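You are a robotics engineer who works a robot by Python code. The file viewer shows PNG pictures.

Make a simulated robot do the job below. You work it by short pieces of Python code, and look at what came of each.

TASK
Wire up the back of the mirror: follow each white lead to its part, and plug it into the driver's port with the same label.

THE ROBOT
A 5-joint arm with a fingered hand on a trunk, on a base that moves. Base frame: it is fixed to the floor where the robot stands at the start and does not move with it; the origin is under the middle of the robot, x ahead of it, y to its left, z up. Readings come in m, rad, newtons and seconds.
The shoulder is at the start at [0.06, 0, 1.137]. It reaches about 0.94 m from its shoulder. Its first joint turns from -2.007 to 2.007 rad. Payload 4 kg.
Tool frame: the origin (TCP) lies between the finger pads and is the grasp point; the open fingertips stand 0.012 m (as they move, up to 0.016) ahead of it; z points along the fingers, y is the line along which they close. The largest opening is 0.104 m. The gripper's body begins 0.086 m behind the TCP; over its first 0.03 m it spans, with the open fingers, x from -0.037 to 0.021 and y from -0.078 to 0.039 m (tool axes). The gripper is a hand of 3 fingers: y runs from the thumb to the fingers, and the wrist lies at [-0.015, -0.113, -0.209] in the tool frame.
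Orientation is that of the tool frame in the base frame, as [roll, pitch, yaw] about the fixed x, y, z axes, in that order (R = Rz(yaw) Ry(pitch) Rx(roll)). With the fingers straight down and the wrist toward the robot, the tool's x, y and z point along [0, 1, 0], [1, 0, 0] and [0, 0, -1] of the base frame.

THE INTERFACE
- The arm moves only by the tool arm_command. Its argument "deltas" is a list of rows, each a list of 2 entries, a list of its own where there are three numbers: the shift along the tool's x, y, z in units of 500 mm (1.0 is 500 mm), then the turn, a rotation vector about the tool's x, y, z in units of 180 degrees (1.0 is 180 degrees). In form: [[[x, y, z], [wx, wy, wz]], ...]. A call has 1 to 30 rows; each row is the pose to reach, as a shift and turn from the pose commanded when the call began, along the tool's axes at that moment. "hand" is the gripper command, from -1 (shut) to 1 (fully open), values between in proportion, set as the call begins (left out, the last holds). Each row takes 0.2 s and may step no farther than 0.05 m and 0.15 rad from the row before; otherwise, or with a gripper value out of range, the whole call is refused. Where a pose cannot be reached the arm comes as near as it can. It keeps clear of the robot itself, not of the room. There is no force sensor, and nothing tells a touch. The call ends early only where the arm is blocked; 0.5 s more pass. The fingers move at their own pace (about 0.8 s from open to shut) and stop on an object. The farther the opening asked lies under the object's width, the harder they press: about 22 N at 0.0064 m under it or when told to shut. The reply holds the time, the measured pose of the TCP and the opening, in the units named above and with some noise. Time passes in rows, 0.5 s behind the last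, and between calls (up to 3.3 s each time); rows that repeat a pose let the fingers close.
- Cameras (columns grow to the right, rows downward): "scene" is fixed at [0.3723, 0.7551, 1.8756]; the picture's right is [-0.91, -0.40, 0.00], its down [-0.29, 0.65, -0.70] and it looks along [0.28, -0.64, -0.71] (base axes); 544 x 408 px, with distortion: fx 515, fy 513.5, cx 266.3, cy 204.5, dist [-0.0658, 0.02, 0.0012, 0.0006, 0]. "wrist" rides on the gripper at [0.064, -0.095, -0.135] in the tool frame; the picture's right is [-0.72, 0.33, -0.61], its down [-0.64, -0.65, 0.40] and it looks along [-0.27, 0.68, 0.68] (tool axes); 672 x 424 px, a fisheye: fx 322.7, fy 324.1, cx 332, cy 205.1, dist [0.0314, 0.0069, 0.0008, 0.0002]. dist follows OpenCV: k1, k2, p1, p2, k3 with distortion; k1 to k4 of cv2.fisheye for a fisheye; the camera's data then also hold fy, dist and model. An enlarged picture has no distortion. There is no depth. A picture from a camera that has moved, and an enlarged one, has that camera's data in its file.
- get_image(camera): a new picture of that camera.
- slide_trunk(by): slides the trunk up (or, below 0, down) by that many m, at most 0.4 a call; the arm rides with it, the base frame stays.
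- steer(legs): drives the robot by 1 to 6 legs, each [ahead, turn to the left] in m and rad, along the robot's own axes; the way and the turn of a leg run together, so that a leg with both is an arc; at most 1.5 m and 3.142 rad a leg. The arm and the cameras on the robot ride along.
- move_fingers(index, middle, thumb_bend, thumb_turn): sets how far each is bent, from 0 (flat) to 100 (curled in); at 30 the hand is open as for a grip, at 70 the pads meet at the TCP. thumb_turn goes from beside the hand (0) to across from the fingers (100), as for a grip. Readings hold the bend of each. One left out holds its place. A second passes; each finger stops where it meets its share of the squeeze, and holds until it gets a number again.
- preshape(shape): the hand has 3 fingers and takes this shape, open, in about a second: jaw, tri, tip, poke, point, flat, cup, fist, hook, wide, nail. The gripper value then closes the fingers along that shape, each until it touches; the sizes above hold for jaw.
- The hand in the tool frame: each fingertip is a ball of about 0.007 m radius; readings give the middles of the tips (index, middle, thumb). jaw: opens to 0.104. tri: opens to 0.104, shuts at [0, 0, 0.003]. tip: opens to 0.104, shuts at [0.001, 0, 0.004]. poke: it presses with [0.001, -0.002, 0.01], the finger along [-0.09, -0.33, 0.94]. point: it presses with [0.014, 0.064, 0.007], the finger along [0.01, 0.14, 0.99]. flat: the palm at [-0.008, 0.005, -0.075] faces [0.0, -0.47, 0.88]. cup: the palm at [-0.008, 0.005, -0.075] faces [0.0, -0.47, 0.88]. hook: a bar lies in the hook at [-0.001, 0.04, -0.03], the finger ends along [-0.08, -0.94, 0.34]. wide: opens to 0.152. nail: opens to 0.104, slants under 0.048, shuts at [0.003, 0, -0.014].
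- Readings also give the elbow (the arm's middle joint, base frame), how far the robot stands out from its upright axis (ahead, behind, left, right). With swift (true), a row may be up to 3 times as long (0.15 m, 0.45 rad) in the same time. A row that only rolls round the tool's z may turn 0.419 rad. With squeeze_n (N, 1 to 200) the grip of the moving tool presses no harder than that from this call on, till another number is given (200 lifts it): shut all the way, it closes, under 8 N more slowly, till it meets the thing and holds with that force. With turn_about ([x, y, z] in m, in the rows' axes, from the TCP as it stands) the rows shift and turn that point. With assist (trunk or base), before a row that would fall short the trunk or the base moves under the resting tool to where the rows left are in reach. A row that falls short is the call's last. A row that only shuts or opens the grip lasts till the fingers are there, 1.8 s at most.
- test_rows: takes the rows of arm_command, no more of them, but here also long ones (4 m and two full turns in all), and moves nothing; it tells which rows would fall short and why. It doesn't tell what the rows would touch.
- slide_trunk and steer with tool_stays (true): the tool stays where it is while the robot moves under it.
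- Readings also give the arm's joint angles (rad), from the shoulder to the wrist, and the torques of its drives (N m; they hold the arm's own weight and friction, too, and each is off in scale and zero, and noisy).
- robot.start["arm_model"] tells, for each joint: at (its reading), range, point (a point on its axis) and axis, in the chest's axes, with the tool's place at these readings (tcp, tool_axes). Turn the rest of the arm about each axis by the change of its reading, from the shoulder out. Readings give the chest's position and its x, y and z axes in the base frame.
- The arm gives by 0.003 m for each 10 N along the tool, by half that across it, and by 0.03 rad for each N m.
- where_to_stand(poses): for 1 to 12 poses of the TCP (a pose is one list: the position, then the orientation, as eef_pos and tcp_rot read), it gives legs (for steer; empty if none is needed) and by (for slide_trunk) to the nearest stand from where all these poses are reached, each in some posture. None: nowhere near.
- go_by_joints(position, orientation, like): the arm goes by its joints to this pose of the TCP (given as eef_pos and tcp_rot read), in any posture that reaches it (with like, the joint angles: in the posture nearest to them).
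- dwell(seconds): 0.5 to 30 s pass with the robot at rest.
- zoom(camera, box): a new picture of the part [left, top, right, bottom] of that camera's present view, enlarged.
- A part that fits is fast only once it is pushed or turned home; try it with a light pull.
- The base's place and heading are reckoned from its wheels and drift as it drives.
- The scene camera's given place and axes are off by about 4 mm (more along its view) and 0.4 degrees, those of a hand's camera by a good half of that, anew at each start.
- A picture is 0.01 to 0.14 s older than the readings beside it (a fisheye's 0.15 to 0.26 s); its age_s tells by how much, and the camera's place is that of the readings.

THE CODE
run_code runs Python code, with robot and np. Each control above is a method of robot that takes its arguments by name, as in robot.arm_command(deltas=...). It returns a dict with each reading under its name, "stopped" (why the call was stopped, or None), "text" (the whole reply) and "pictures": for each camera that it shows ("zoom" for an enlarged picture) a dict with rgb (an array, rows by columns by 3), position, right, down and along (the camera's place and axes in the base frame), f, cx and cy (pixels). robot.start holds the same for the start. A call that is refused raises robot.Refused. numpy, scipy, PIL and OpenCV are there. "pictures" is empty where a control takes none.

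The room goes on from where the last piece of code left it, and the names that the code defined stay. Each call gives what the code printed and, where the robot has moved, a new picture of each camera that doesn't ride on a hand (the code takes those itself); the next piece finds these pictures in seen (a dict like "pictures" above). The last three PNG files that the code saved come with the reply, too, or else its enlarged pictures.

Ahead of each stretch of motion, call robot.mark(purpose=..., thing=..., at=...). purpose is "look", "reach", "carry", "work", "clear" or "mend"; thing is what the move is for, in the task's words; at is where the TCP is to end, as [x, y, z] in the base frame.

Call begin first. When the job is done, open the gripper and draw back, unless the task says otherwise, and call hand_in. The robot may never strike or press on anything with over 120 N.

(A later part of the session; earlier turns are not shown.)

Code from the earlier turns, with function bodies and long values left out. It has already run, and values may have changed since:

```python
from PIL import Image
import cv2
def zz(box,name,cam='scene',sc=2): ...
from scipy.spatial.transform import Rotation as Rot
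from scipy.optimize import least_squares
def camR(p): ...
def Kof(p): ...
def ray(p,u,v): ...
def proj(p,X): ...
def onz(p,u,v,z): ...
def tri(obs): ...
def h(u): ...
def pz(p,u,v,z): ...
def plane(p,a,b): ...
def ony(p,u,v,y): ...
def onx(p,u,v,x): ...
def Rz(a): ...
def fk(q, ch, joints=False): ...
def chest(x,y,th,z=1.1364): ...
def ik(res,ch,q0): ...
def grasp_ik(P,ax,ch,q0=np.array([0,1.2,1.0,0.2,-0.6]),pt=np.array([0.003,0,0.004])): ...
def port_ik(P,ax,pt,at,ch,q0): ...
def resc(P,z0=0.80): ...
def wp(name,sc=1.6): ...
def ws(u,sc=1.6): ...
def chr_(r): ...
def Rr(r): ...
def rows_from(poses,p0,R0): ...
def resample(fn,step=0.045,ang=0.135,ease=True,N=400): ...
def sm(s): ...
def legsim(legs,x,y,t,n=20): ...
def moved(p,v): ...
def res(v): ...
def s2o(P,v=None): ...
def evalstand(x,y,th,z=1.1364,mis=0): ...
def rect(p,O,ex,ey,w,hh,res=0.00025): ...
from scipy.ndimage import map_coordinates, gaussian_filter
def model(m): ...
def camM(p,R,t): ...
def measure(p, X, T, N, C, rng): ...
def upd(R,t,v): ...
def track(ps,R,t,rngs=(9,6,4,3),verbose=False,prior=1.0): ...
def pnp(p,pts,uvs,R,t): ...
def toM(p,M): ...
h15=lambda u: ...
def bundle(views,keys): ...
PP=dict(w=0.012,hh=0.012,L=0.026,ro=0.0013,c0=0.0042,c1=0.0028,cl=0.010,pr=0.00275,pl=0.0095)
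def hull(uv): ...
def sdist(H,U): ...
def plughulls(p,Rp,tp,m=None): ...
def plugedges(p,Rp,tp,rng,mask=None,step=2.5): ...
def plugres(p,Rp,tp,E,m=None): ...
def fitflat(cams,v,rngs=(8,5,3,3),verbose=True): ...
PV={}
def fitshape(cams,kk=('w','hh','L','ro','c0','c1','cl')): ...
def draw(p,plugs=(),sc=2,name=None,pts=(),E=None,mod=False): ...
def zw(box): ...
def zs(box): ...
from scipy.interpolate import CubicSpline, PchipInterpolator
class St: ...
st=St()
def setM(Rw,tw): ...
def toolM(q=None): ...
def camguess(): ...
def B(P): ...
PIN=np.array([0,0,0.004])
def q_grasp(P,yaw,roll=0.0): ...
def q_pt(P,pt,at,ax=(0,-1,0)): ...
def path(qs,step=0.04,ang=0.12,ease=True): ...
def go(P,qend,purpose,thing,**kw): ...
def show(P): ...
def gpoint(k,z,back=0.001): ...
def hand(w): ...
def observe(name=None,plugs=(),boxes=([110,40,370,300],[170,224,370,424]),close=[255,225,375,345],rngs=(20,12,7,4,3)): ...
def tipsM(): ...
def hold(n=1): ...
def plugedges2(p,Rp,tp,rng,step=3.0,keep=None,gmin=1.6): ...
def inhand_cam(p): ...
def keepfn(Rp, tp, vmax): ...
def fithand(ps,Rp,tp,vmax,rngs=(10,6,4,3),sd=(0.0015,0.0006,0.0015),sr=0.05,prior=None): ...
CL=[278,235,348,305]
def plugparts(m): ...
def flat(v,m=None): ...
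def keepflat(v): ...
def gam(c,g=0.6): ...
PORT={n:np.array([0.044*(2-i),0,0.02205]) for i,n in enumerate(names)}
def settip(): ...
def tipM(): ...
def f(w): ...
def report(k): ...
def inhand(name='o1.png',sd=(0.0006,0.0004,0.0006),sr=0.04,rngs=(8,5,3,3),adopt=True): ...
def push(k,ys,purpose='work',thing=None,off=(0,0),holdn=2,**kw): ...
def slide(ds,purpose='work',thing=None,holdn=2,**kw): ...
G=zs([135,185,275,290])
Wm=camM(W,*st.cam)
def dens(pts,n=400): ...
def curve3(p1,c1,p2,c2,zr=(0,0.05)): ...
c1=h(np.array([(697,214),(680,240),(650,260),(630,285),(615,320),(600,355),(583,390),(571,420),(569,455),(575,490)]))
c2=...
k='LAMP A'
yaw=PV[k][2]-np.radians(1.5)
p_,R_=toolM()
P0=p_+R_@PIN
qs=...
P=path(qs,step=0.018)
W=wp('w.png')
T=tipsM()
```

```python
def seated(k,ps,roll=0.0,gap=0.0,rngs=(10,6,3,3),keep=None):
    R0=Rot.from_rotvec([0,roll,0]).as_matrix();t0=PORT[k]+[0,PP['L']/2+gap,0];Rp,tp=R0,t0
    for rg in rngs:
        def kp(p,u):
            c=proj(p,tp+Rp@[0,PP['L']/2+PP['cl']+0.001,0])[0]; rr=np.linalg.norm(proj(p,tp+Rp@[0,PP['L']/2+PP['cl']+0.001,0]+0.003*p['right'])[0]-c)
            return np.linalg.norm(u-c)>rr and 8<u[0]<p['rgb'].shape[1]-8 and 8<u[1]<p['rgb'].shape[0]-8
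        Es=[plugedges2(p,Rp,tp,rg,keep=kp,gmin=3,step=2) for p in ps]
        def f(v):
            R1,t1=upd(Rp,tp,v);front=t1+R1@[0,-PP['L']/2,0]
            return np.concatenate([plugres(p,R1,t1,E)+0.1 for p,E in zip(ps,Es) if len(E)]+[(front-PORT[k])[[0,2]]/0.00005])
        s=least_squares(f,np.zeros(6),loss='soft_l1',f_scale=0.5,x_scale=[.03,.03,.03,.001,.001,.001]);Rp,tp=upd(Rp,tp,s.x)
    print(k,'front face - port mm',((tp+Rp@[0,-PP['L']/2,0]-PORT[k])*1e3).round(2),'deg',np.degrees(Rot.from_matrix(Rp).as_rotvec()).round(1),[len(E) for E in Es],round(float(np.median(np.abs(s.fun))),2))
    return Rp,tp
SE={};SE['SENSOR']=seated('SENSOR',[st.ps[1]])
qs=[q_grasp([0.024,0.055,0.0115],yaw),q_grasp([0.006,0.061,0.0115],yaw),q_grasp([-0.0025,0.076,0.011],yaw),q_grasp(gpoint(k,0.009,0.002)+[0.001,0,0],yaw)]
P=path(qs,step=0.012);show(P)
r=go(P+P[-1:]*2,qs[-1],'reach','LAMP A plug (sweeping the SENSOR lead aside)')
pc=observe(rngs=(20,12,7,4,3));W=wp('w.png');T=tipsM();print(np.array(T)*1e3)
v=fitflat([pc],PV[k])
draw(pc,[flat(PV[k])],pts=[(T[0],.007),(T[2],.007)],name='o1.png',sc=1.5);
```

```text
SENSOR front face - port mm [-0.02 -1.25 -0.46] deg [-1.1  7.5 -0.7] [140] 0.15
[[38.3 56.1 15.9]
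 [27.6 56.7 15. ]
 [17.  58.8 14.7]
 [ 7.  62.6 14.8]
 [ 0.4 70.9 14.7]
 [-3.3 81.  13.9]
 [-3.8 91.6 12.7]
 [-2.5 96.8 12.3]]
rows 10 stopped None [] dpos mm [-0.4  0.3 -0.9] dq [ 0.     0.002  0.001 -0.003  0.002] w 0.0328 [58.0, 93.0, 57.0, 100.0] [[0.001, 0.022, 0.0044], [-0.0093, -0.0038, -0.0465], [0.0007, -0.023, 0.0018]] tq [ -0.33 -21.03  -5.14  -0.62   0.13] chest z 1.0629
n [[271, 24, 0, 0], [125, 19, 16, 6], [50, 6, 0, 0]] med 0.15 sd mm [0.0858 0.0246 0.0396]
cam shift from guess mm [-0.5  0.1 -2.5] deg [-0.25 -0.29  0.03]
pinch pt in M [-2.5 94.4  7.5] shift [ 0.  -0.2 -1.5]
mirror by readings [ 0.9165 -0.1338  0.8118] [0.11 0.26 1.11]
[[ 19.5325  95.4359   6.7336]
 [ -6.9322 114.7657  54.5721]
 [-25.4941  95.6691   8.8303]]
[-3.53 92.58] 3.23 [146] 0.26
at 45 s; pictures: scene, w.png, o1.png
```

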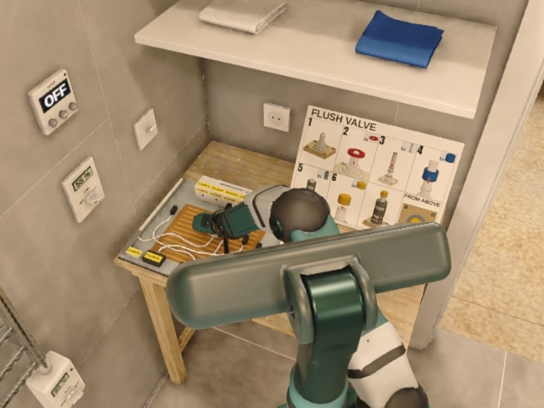

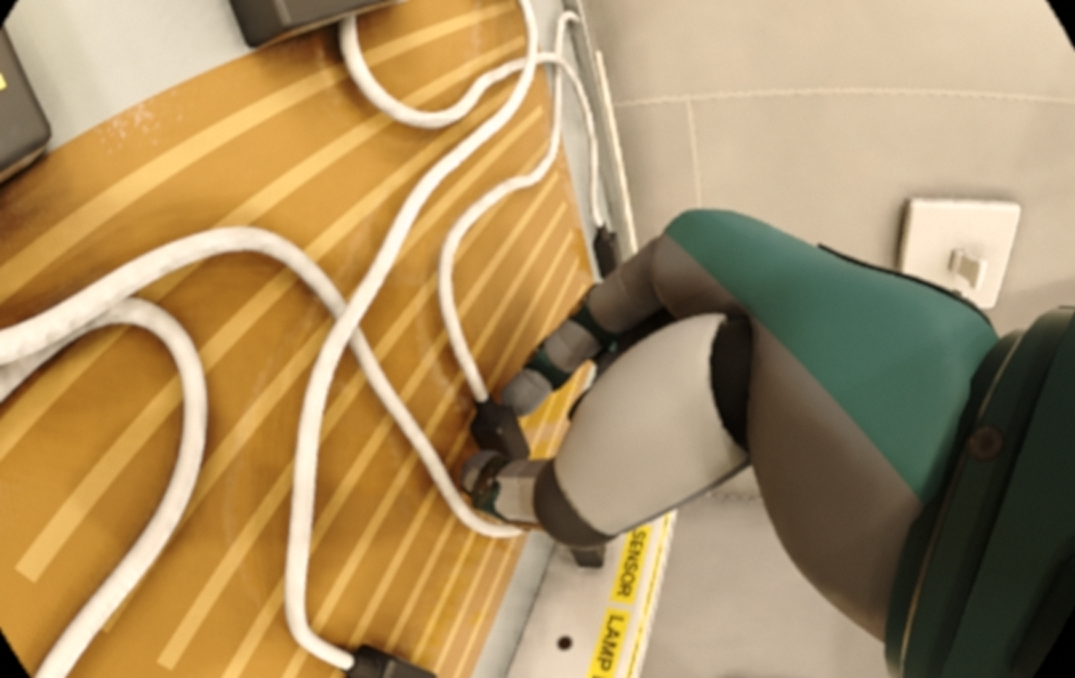

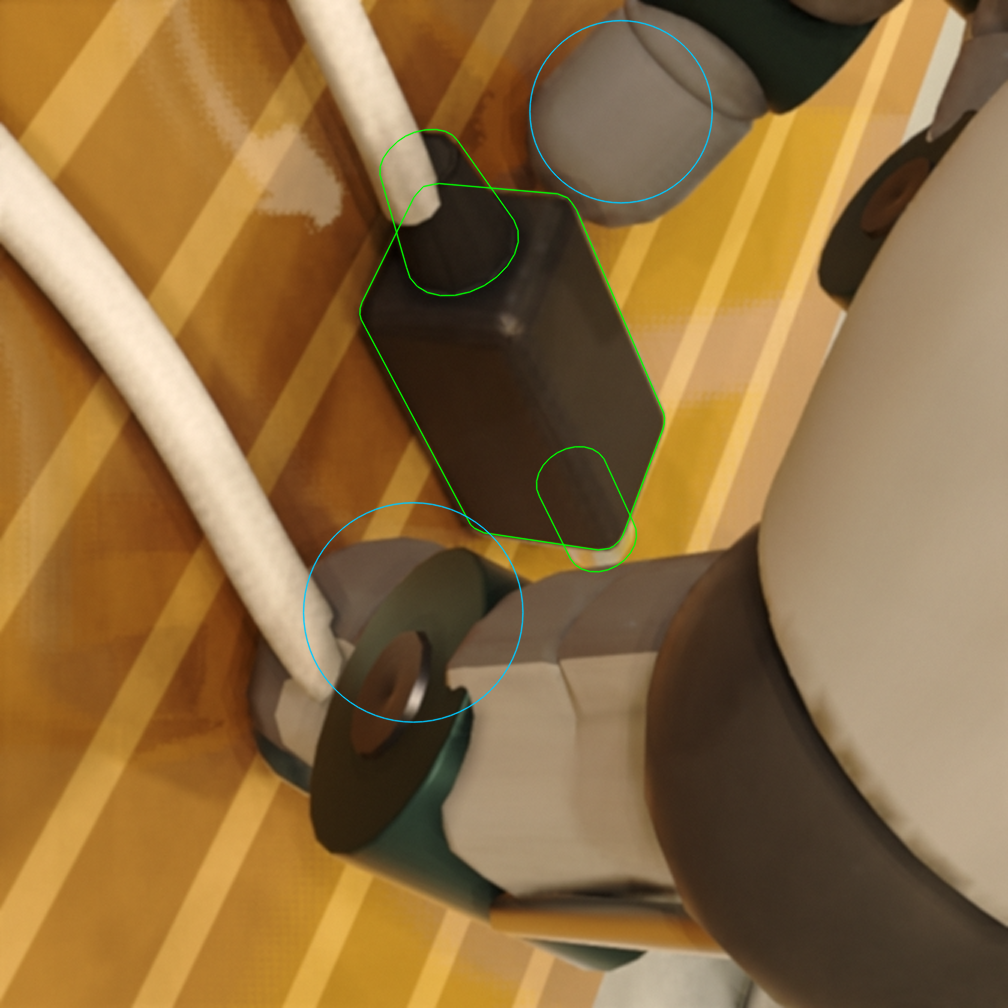

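```python
pc=observe(rngs=(7,4,3));W=wp(None)
draw(pc,[flat(PV[k])],name='o1.png',sc=1.5);draw(st.ps[1],[flat(PV[k])],sc=1.5,name='o2.png');
Image.fromarray(cv2.resize(W['rgb'][200:400,220:420],None,fx=5,fy=5,interpolation=cv2.INTER_CUBIC)).save('w.png')
```

```text
n [[264, 22, 0, 0], [117, 21, 16, 6], [41, 7, 0, 0]] med 0.1 sd mm [0.0804 0.0237 0.0381]
cam shift from guess mm [-0.1  0.1 -0.1] deg [0.01 0.01 0.01]
pinch pt in M [-2.5 94.5  7.4] shift [-0.1  0.1 -0.2]
mirror by readings [ 0.9167 -0.1341  0.8121] [0.08 0.23 1.11]
at 45 s; pictures: o1.png, o2.png, w.png
```

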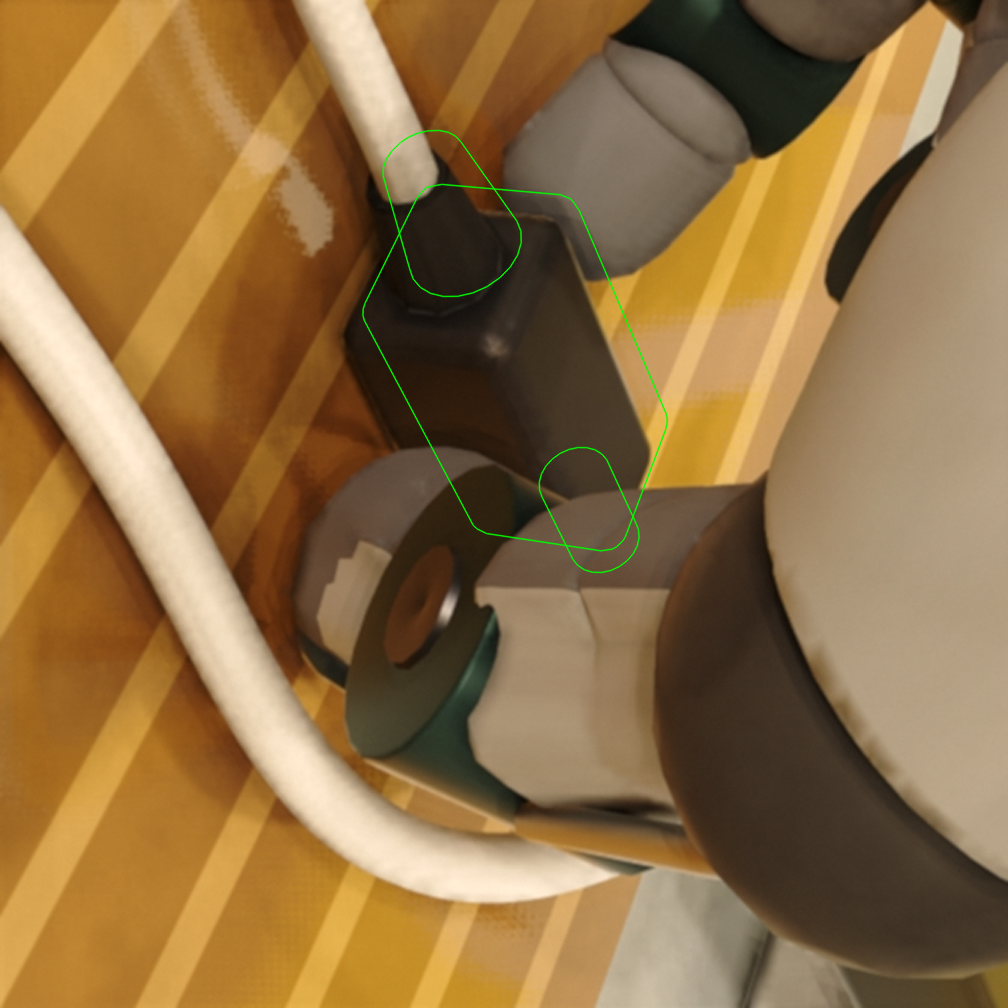

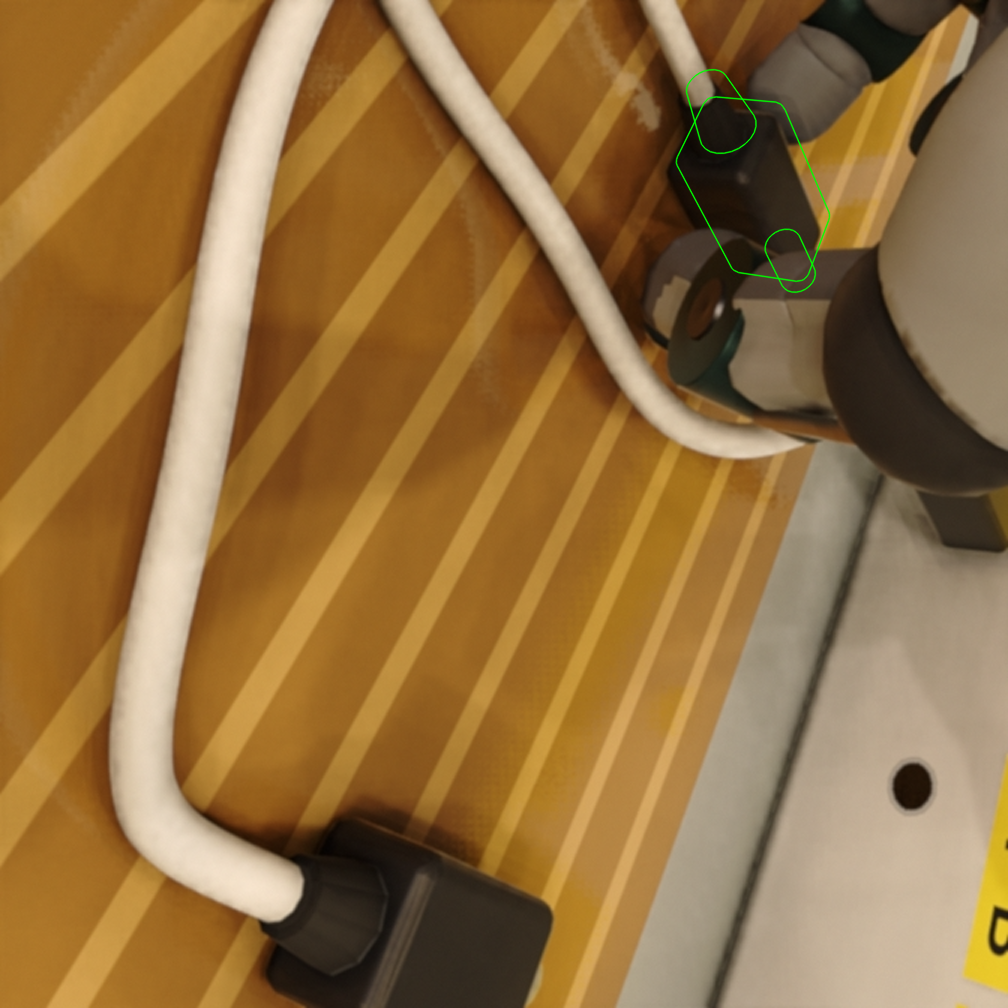

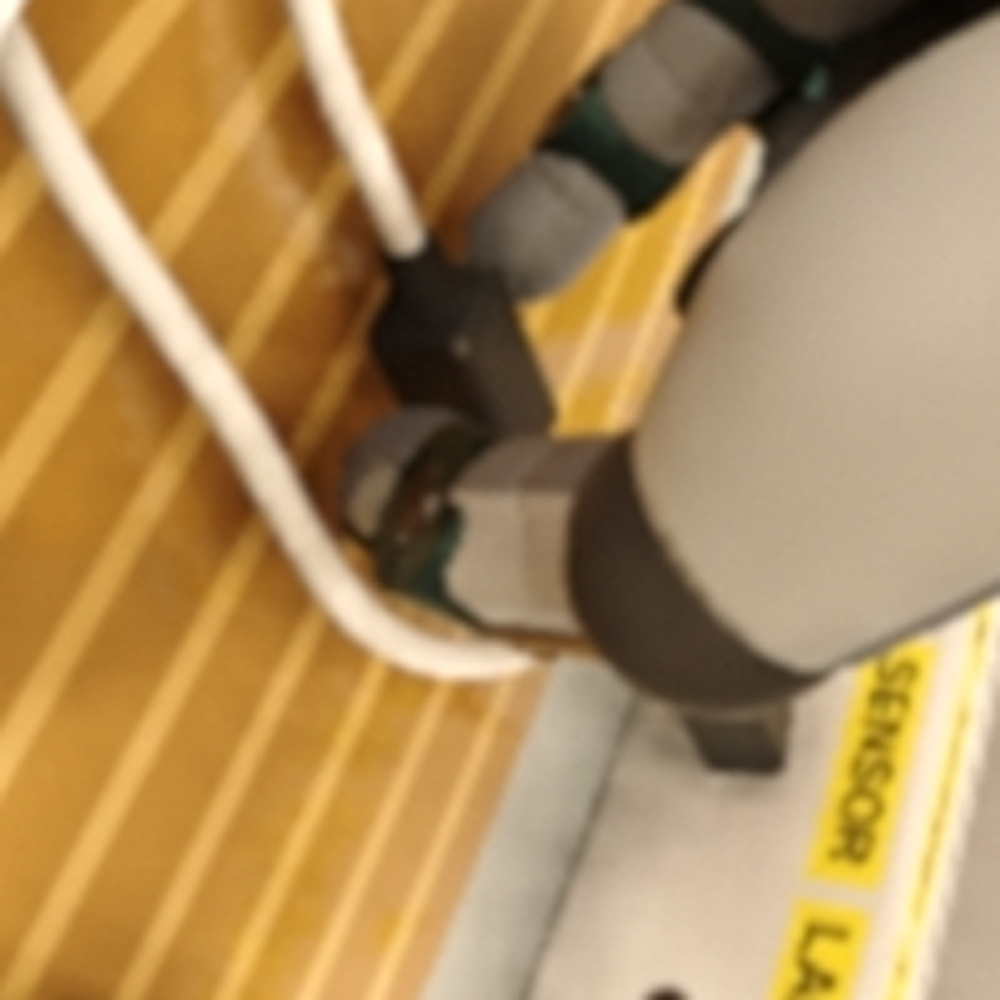

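```python
r=go(hold(1),st.qc,'reach','LAMP A plug',hand=-1.0)
pc=observe(rngs=(12,7,4,3))
def ingrip(k,dv=(0,0,0),name='o1.png'):
    p_,R_=toolM();Rf,tf=flat(PV[k]+np.array(dv));Rp,tp=R_.T@Rf,R_.T@(tf-p_)
    print('flat plug in tool',tp*1e3)
    tp=tp+Rp[:,0]*(-0.0025-tp[1])/Rp[1,0]
    st.Rp,st.tp=Rp,tp;settip()
    c=inhand_cam(zw(CL));draw(gam(c),[(Rp,tp)],name=name,sc=1.5)
ingrip(k)
```

```text
rows 1 stopped None [] dpos mm [-1.1 -0.6 -0.2] dq [ 0.002 -0.     0.001 -0.003  0.003] w 0.0046 [67.0, 97.0, 66.0, 100.0] [[0.0019, 0.0079, 0.0057], [-0.0089, -0.0027, -0.0528], [0.0001, -0.0139, 0.0028]] tq [ -0.15 -19.26  -4.04  -0.31   0.06] chest z 1.063
n [[268, 25, 0, 0], [125, 20, 16, 8], [44, 9, 0, 0]] med 0.11 sd mm [0.0748 0.0234 0.0398]
cam shift from guess mm [-0.1 -0.   0.8] deg [-0.04 -0.08 -0.01]
pinch pt in M [-2.5 94.4  8.4] shift [-0.  -0.1  1. ]
mirror by readings [ 0.9172 -0.134   0.8116] [0.04 0.18 1.04]
flat plug in tool [-0.4057 -0.8878  6.5704]
at 47 s; pictures: scene, o1.png
```

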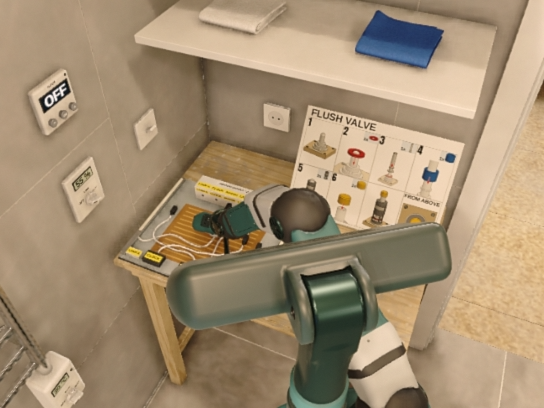

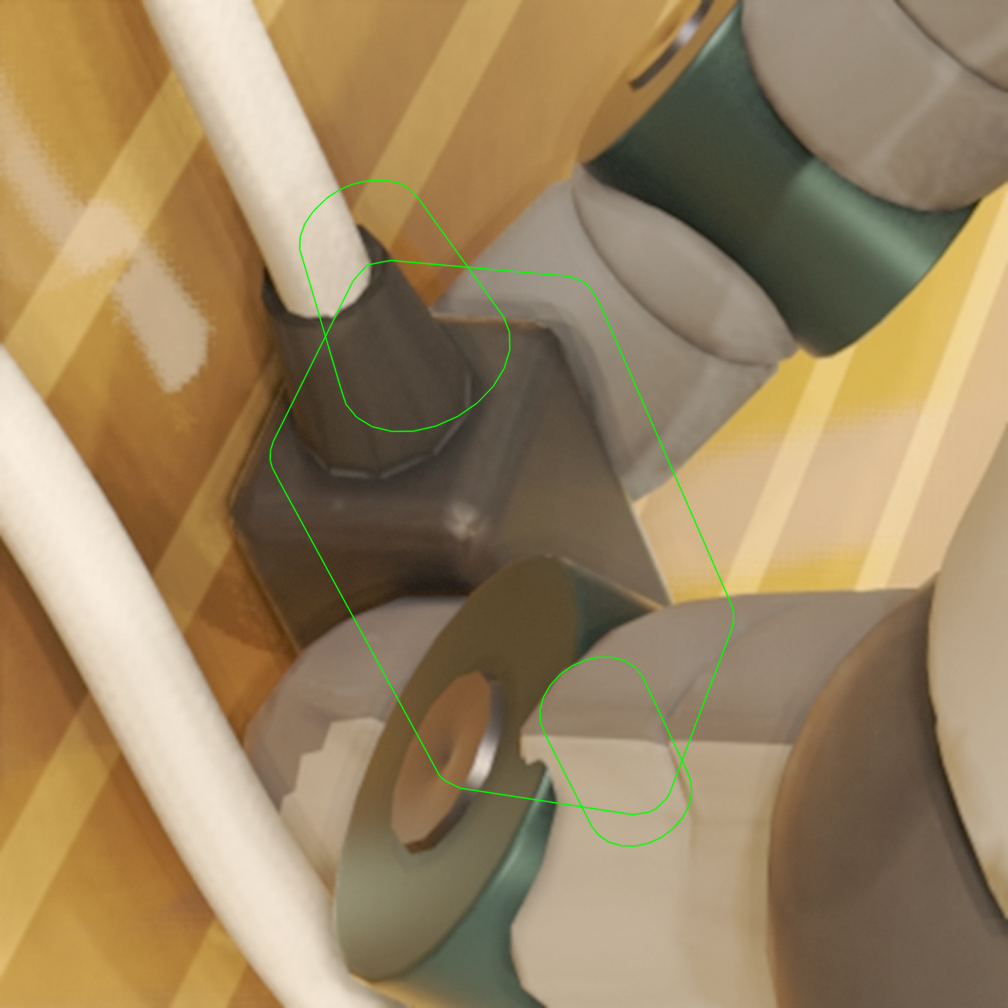

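```python
st.tp=st.tp+st.Rp[:,0]*(-0.0035);settip()
t0,a0=tipM();print(t0,a0)
goal=PORT[k]+[0,0.008,0]
qa=q_pt(t0+[0.006,0,0.013],st.tip,st.ax,a0);qb=q_pt([0.052,0.050,0.028],st.tip,st.ax);qe=q_pt(goal,st.tip,st.ax)
P=path([qa,qb,qe],step=0.02);show(P)
r=go(P+P[-1:]*2,qe,'carry','LAMP A plug to the LAMP A port')
W=wp('w.png')
```

```text
[-0.0074  0.0699  0.0065] [ 0.0472 -0.9989  0.    ]
[[ 1.1 96.9 22. ]
 [17.  93.4 29.2]
 [34.4 87.8 31. ]
 [51.1 80.2 32.9]
 [66.1 69.9 35.3]
 [79.3 57.2 34. ]
 [89.6 42.5 30.1]
 [93.5 34.5 27.9]]
rows 10 stopped None [] dpos mm [-1.4  1.3 -1.5] dq [-0.001 -0.004  0.008 -0.005  0.001] w 0.0034 [67.0, 100.0, 66.0, 100.0] [[0.0019, 0.0075, 0.0056], [-0.0078, -0.0015, -0.0575], [-0.0027, -0.0147, 0.0035]] tq [ -0.66 -24.38  -7.34  -0.77   0.05] chest z 1.0629
at 49 s; pictures: scene, w.png
```

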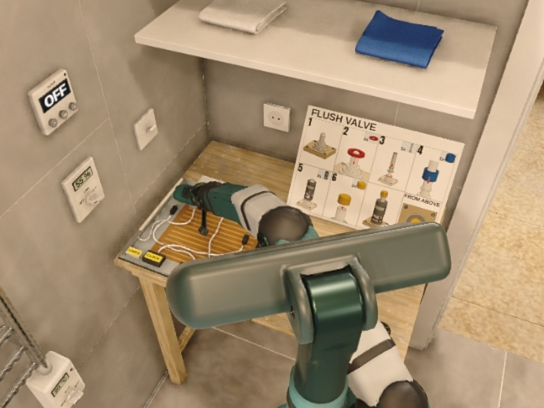

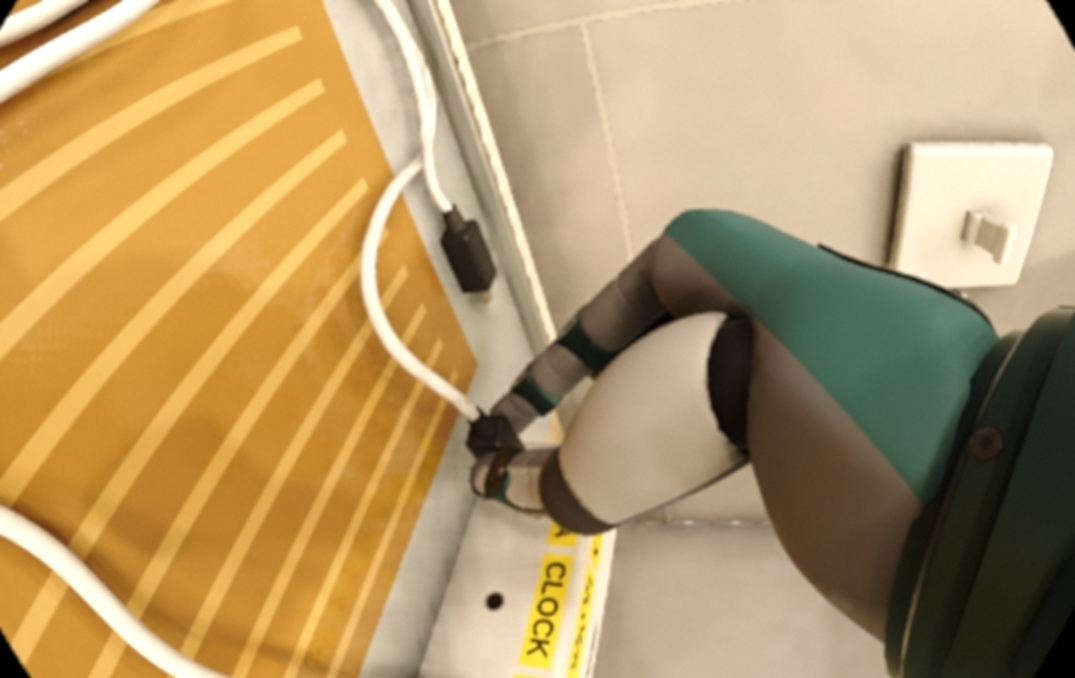

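```python
pc=observe(rngs=(20,12,7,4,3));inhand(rngs=(40,25,15,8,5,3),sd=(0.0015,0.003,0.0015),sr=0.1);report(k);print(st.tp*1e3)
```

```text
n [[140, 38, 0, 0], [83, 23, 16, 35], [15, 14, 0, 4]] med 0.17 sd mm [0.1061 0.0429 0.0597]
cam shift from guess mm [-0.2  1.2 -0.4] deg [0.   0.13 0.1 ]
pinch pt in M [93.7 33.6 23.9] shift [-0.1  1.4 -0.6]
mirror by readings [ 0.9181 -0.1344  0.8132] [0.01 0.29 1.13]
edges [98] med px 0.48 moved mm [-0.51 -0.98 -0.66] deg (pitch,roll,yaw) [0.01 8.87 7.1 ]
tip moved in hand [-0.18  1.78 -0.6 ]
tip - port mm [1.66 9.51 0.15] axis deg x,z [7.17 0.16]
[-1.0436 -6.9804  5.9611]
at 49 s; pictures: o1.png
```

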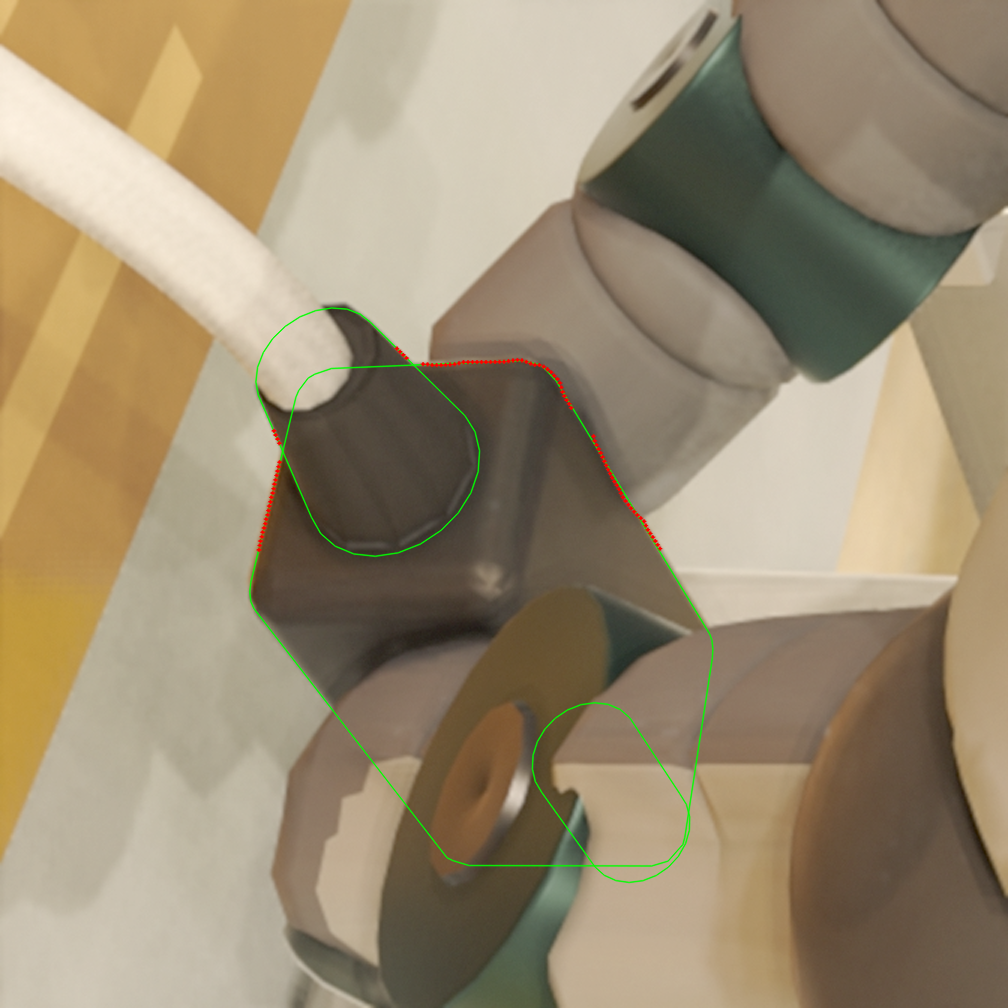

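```python
def keepfn(Rp,tp,vmax):
    vl,vr=vmax if isinstance(vmax,tuple) else (vmax,vmax)
    def keep(p,u):
        y=(u[1]-p['cy'])/p['f'];cu=proj(p,tp)[0]
        if y>(vl if u[0]<cu[0] else vr): return False
        c=proj(p,tp+Rp@[0,PP['L']/2+PP['cl'],0])[0]; rr=np.linalg.norm(proj(p,tp+Rp@[0,PP['L']/2+PP['cl'],0]+0.003*p['right'])[0]-c)
        return np.linalg.norm(u-c)>rr
    return keep
def vm(l,r_): return tuple((y/1.5-st.c['cy'])/st.c['f'] for y in (l,r_))
VMAX2n=vm(690,620)
inhand(rngs=(6,4,3),sd=(0.0015,0.0015,0.0015),sr=0.1);report(k);print(st.tp*1e3)
qe=q_pt(PORT[k]+[0,0.003,0],st.tip,st.ax);print(qe,st.qc,toolM(qe))
```

```text
edges [157] med px 0.34 moved mm [ 0.05 -0.08 -0.19] deg (pitch,roll,yaw) [-0.1  -0.07  0.12]
tip moved in hand [ 0.04 -0.03 -0.22]
tip - port mm [1.62 9.67 0.3 ] axis deg x,z [7.3  0.25]
[-0.9901 -7.0644  5.7726]
[-0.3816  1.0985  1.2107 -0.3203 -0.5482] [-0.399   1.1118  1.0583  0.0417 -0.7635] (array([0.0934, 0.0285, 0.0289]), array([[ 0.3341,  0.9114,  0.2401],
       [ 0.8143, -0.1509, -0.5604],
       [-0.4745,  0.3828, -0.7927]]))
at 49 s; pictures: o1.png
```

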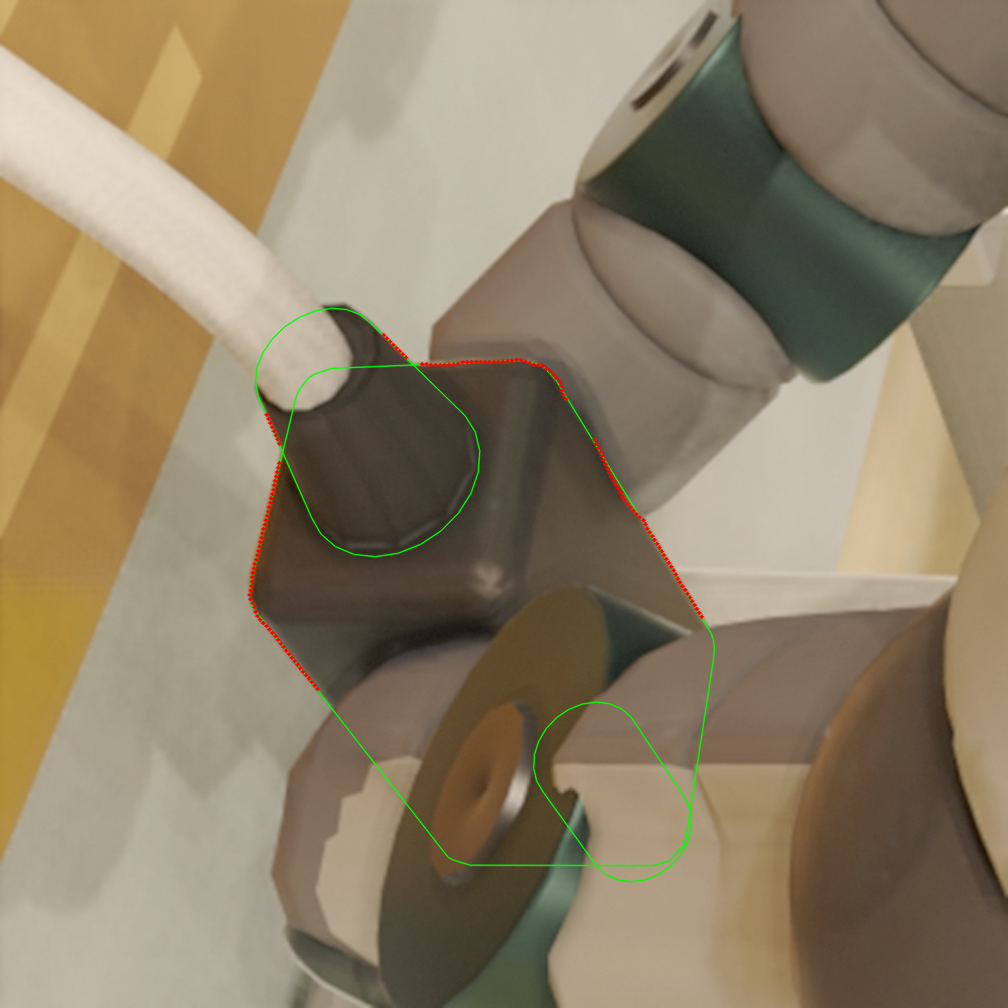

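```python
a=np.radians(2.5);AXT=np.array([np.sin(a),-np.cos(a),0])
qe=q_pt(PORT[k]+[0,0.003,0],st.tip,st.ax,AXT);print(qe,toolM(qe))
qm=q_pt(PORT[k]+[0.0008,0.007,0],st.tip,st.ax,(AXT+tipM()[1])/2)
P=path([qm,qe],step=0.016,ang=0.08);show(P)
r=go(P+P[-1:]*2,qe,'carry','LAMP A plug to the LAMP A port')
pc=observe(rngs=(20,12,7,4,3));inhand();report(k);
```

```text
[-0.3857  1.1015  1.1415 -0.1513 -0.6354] (array([0.0931, 0.0287, 0.0281]), array([[ 0.2346,  0.9587,  0.1606],
       [ 0.8254, -0.1092, -0.5539],
       [-0.5135,  0.2625, -0.8169]]))
Traceback (most recent call last):
  File "code53", line 4, in <module>
    qm=q_pt(PORT[k]+[0.0008,0.007,0],st.tip,st.ax,(AXT+tipM()[1])/2)
  File "code27", line 18, in q_pt
    q,e=port_ik(B(P),st.M[0]@np.array(ax,float),pt,at,st.ch,st.qc);assert e<1e-4,e;return q
                                                                          ^^^^^^
AssertionError: 0.0001773071806298172
at 49 s; pictures: none, as the robot has not moved
```

```python
def q_pt(P,pt,at,ax=(0,-1,0)):
    ax=np.array(ax,float);ax/=np.linalg.norm(ax)
    q,e=port_ik(B(P),st.M[0]@ax,pt,at,st.ch,st.qc);assert e<1e-4,e;return q
qm=q_pt(PORT[k]+[0.0008,0.007,0],st.tip,st.ax,(AXT+tipM()[1])/2)
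P=path([qm,qe],step=0.016,ang=0.08);show(P)
r=go(P+P[-1:]*2,qe,'carry','LAMP A plug to the LAMP A port')
pc=observe(rngs=(20,12,7,4,3));inhand();report(k);
```

```text
[[93.4 34.7 27.4]
 [93.3 32.7 27.5]
 [93.1 30.2 27.7]
 [93.1 28.7 28.1]]
rows 6 stopped None [] dpos mm [ 0.1  0.4 -1.6] dq [-0.    -0.001  0.004 -0.008  0.   ] w 0.0039 [68.0, 100.0, 65.0, 100.0] [[0.0016, 0.0073, 0.0047], [-0.0078, -0.0015, -0.0575], [-0.0027, -0.0147, 0.0035]] tq [ -0.23 -24.06  -6.7   -0.9    0.04] chest z 1.0629
n [[119, 37, 0, 1], [83, 23, 16, 26], [11, 14, 0, 5]] med 0.17 sd mm [0.1083 0.0456 0.0599]
cam shift from guess mm [ 0.4 -1.   0.4] deg [-0.07 -0.02  0.01]
pinch pt in M [94.2 25.5 25.5] shift [ 0.5 -1.   0.6]
mirror by readings [ 0.918  -0.1342  0.8114] [-0.02  0.14  1.19]
edges [136] med px 0.36 moved mm [-0.03  0.05  0.18] deg (pitch,roll,yaw) [0.44 0.48 0.19]
tip moved in hand [0.08 0.09 0.33]
tip - port mm [0.63 1.84 0.37] axis deg x,z [ 2.75 -0.35]
at 50 s; pictures: scene, o1.png
```

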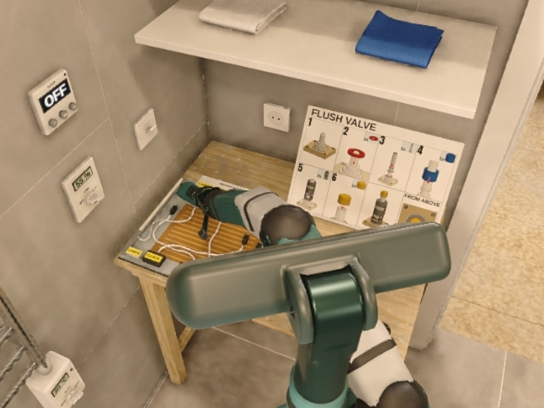

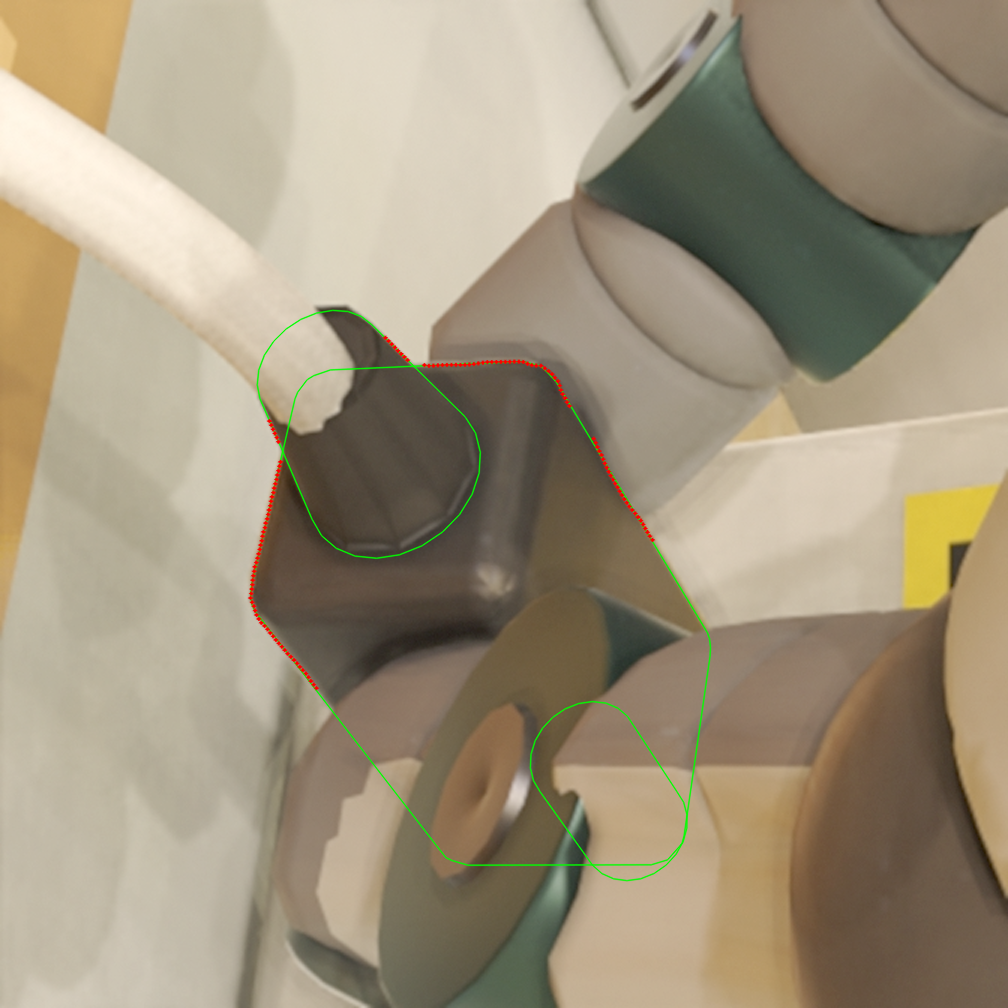

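```python
def feed(k,ys,dz=-0.0003,dx=-0.0001,**kw):
    t,a=tipM();d=PORT[k]+[dx,0,dz]-t
    return slide([[d[0],d[1]+y,d[2]] for y in ys],**kw)
r=feed(k,[0.0005,-0.003,-0.007])
pc=observe(rngs=(20,12,7,4,3));inhand(rngs=(20,12,6,4,3),sd=(0.001,0.0006,0.001),sr=0.08);report(k);
```

```text
rows 5 stopped None [] dpos mm [-0.7  3.9  0.9] dq [-0.002 -0.006  0.014 -0.012  0.003] w 0.0025 [68.0, 100.0, 66.0, 100.0] [[0.0008, 0.0058, 0.0038], [-0.0078, -0.0015, -0.0575], [-0.0038, -0.0136, 0.0027]] tq [  3.84 -25.58  -7.84  -1.38  -0.14] chest z 1.0624
n [[117, 35, 0, 1], [72, 21, 16, 26], [6, 12, 0, 2]] med 0.17 sd mm [0.105  0.0448 0.0616]
cam shift from guess mm [-0.   2.6  0. ] deg [ 0.02 -0.15  0.01]
pinch pt in M [93.7 19.2 24.9] shift [0.2 2.6 0.2]
mirror by readings [ 0.9166 -0.1342  0.8115] [0.07 0.18 1.19]
edges [133] med px 0.25 moved mm [ 0.14 -0.12  0.34] deg (pitch,roll,yaw) [1.06 0.64 1.31]
tip moved in hand [0.49 0.31 0.7 ]
tip - port mm [ 0.58 -4.41 -0.87] axis deg x,z [ 4.13 -1.33]
at 52 s; pictures: scene, o1.png
```

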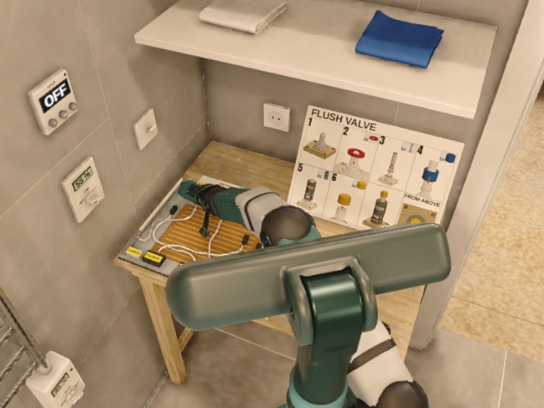

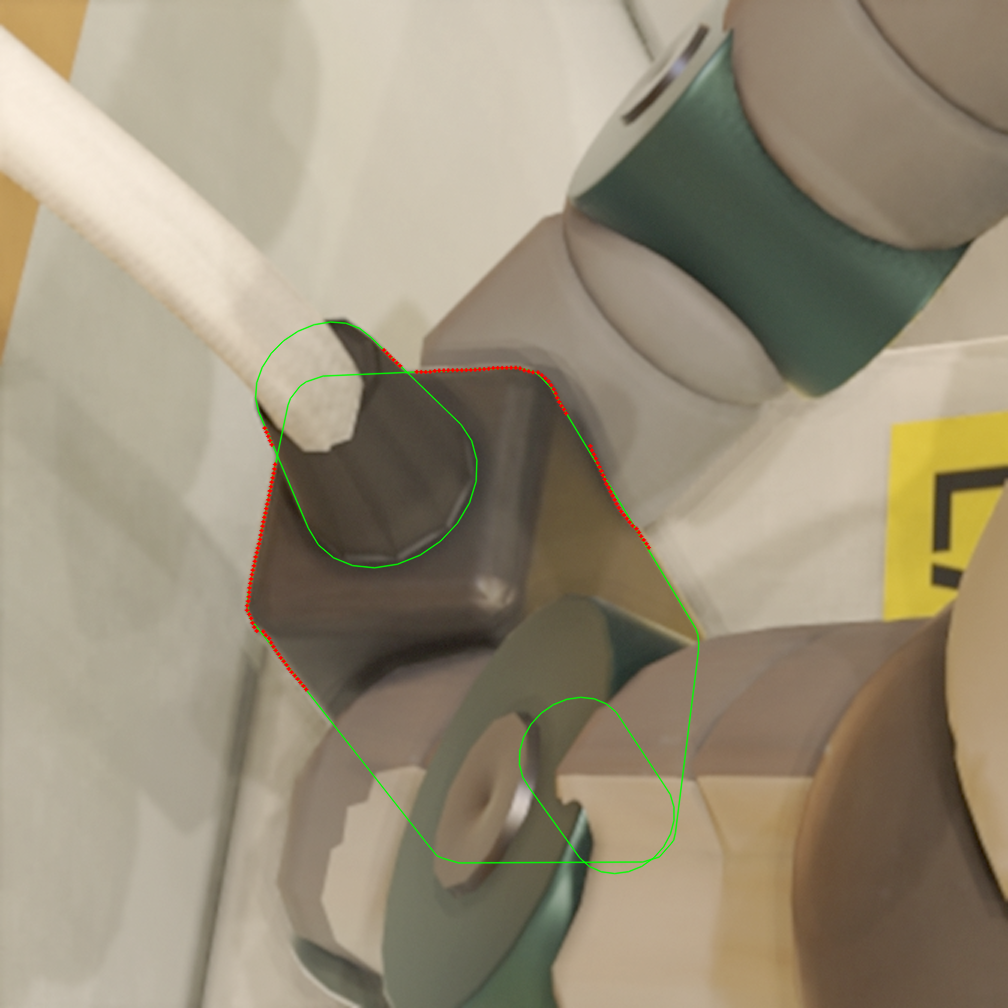

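```python
r=slide([[0.0008,-0.0025,0],[0.0014,-0.005,0]])
pc=observe(rngs=(20,12,7,4,3));inhand(rngs=(20,12,6,4,3),sd=(0.001,0.0006,0.001),sr=0.08);report(k);
```

```text
rows 4 stopped None [] dpos mm [-1.7  3.5 -1.9] dq [-0.    -0.007  0.018 -0.013  0.006] w 0.0022 [68.0, 100.0, 66.0, 100.0] [[0.0008, 0.0058, 0.0038], [-0.0078, -0.0015, -0.0575], [-0.0036, -0.015, 0.0036]] tq [  4.93 -25.13  -7.74  -1.25  -0.18] chest z 1.0624
n [[110, 36, 1, 4], [64, 21, 17, 30], [4, 9, 1, 8]] med 0.19 sd mm [0.111  0.0446 0.0686]
cam shift from guess mm [-0.8  0.1 -0.4] deg [ 0.04 -0.03 -0.05]
pinch pt in M [94.3 14.3 24.4] shift [-0.9  0.1 -0.4]
mirror by readings [ 0.9176 -0.134   0.8122] [0.08 0.25 1.09]
edges [128] med px 0.45 moved mm [ 0.34 -0.08  0.03] deg (pitch,roll,yaw) [0.15 0.7  0.53]
tip moved in hand [0.43 0.11 0.08]
tip - port mm [ 1.31 -9.   -1.56] axis deg x,z [ 4.63 -1.48]
at 53 s; pictures: scene, o1.png
```

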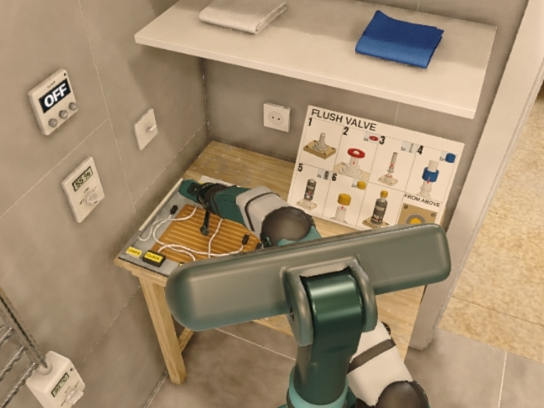

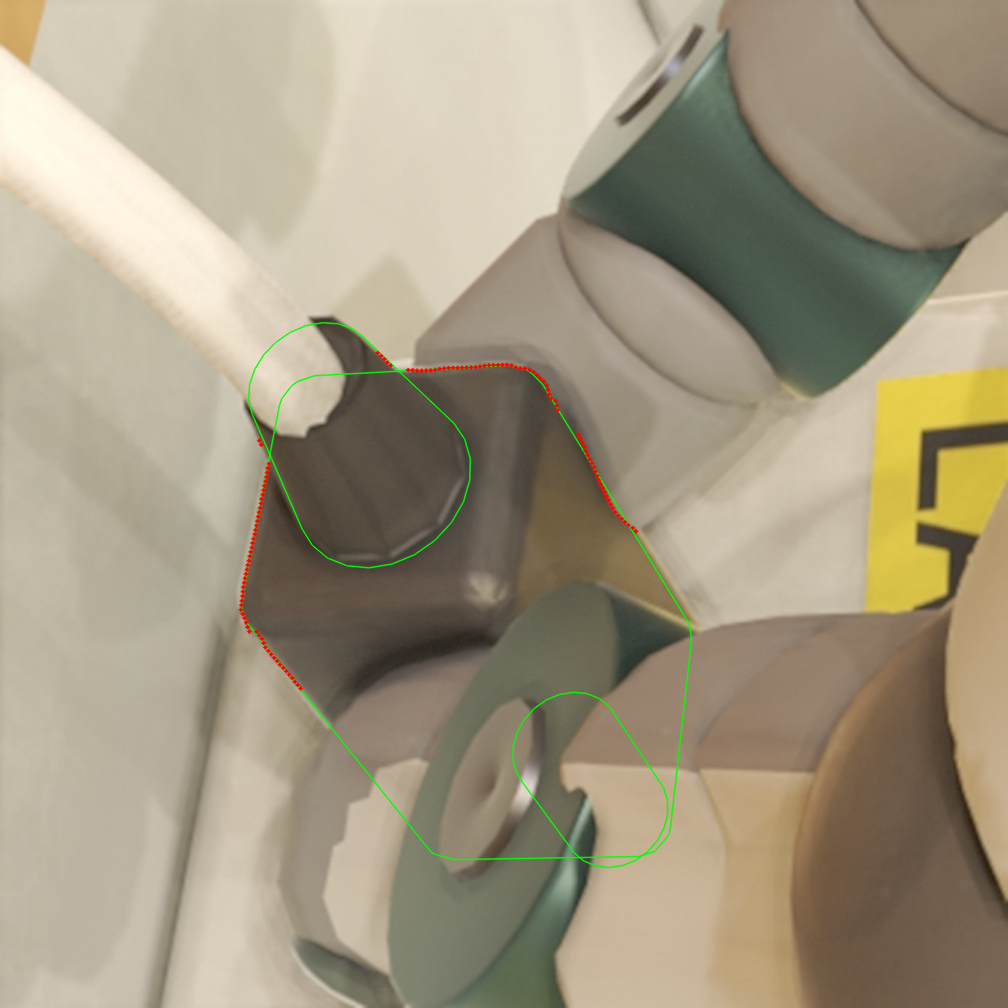

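```python
import inspect
def plugedges2(p,Rp,tp,rng,step=3.0,keep=None,gmin=1.6):
    Hs=plughulls(p,Rp,tp)[:2];U=[];Nn=[]
    if '_g3' not in p: p['_g3']=gaussian_filter(p['rgb'][...,:2].astype(np.float32).mean(2),1.0)
    for k_,H in enumerate(Hs):
        Hc=np.r_[H,H[:1]];cl=np.r_[0,np.cumsum(np.linalg.norm(np.diff(Hc,axis=0),axis=1))];s=np.arange(0,cl[-1],step)
        at=lambda s:np.c_[np.interp(s%cl[-1],cl,Hc[:,0]),np.interp(s%cl[-1],cl,Hc[:,1])]
        u=at(s);t=at(s+1.5)-at(s-1.5);t/=np.linalg.norm(t,axis=1)[:,None];n=np.c_[-t[:,1],t[:,0]];n*=np.sign(((u-H.mean(0))*n).sum(1))[:,None]
        k2=sdist(Hs[1-k_],u)>3;U.append(u[k2]);Nn.append(n[k2])
    u=np.concatenate(U);n=np.concatenate(Nn)
    ss=np.arange(-rng-5,rng+5.01,0.5);pts=u[:,None]+ss[None,:,None]*n[:,None]
    prof=map_coordinates(p['_g3'],[pts[...,1],pts[...,0]],order=1,mode='nearest');out=[]
    for i in range(len(u)):
        if keep is not None and not keep(p,u[i]): continue
        f=prof[i];g=np.convolve(np.gradient(f),[.25,.5,.25],'same');j=10+np.argmax(g[10:-10])
        if g[j]<gmin or g[j]<g[j-1] or g[j]<g[j+1] or f[j-8]>100 or f[j+8]-f[j-8]<12 or f[j+8]>235: continue
        d=0.5*(g[j-1]-g[j+1])/(g[j-1]-2*g[j]+g[j+1]-1e-9);out.append(u[i]+(ss[j]+0.5*d)*n[i])
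    return np.array(out).reshape(-1,2)
def inport(k,rngs=(12,6,4,3),name='o1.png',sdm=0.00015):
    c=inhand_cam(zw(CL));Rp,tp=st.Rp,st.tp;R0=Rp;p_,R_=toolM()
    for rg in rngs:
        E=plugedges2(c,Rp,tp,rg,keep=keepfn(Rp,tp,VMAX2n))
        def f(v):
            R1,t1=upd(Rp,tp,v);cM=p_+R_@t1;a=R_@R1[:,1];mouth=cM-a*(cM[1]+0.002)/a[1]
            return np.r_[0.5*(plugres(c,R1,t1,E)+0.1),(mouth-PORT[k]-[0,0,-0.0003])[[0,2]]/sdm,Rot.from_matrix(R0.T@R1).as_rotvec()/0.1]
        s=least_squares(f,np.zeros(6),loss='soft_l1',f_scale=0.5,x_scale=[.03,.03,.03,.001,.001,.001]);Rp,tp=upd(Rp,tp,s.x)
    st.Rp,st.tp=Rp,tp;settip();st.c=c;print('edges',len(E),round(2*float(np.median(np.abs(s.fun))),2),'tp',(tp*1e3).round(1))
    draw(gam(c),[(Rp,tp)],E=E,name=name,sc=1.5);return report(k)
inport(k);
```

```text
edges 148 0.26 tp [-0.6 -7.6  5.7]
tip - port mm [ 0.39 -8.65 -0.53] axis deg x,z [ 3.54 -0.02]
at 53 s; pictures: o1.png
```

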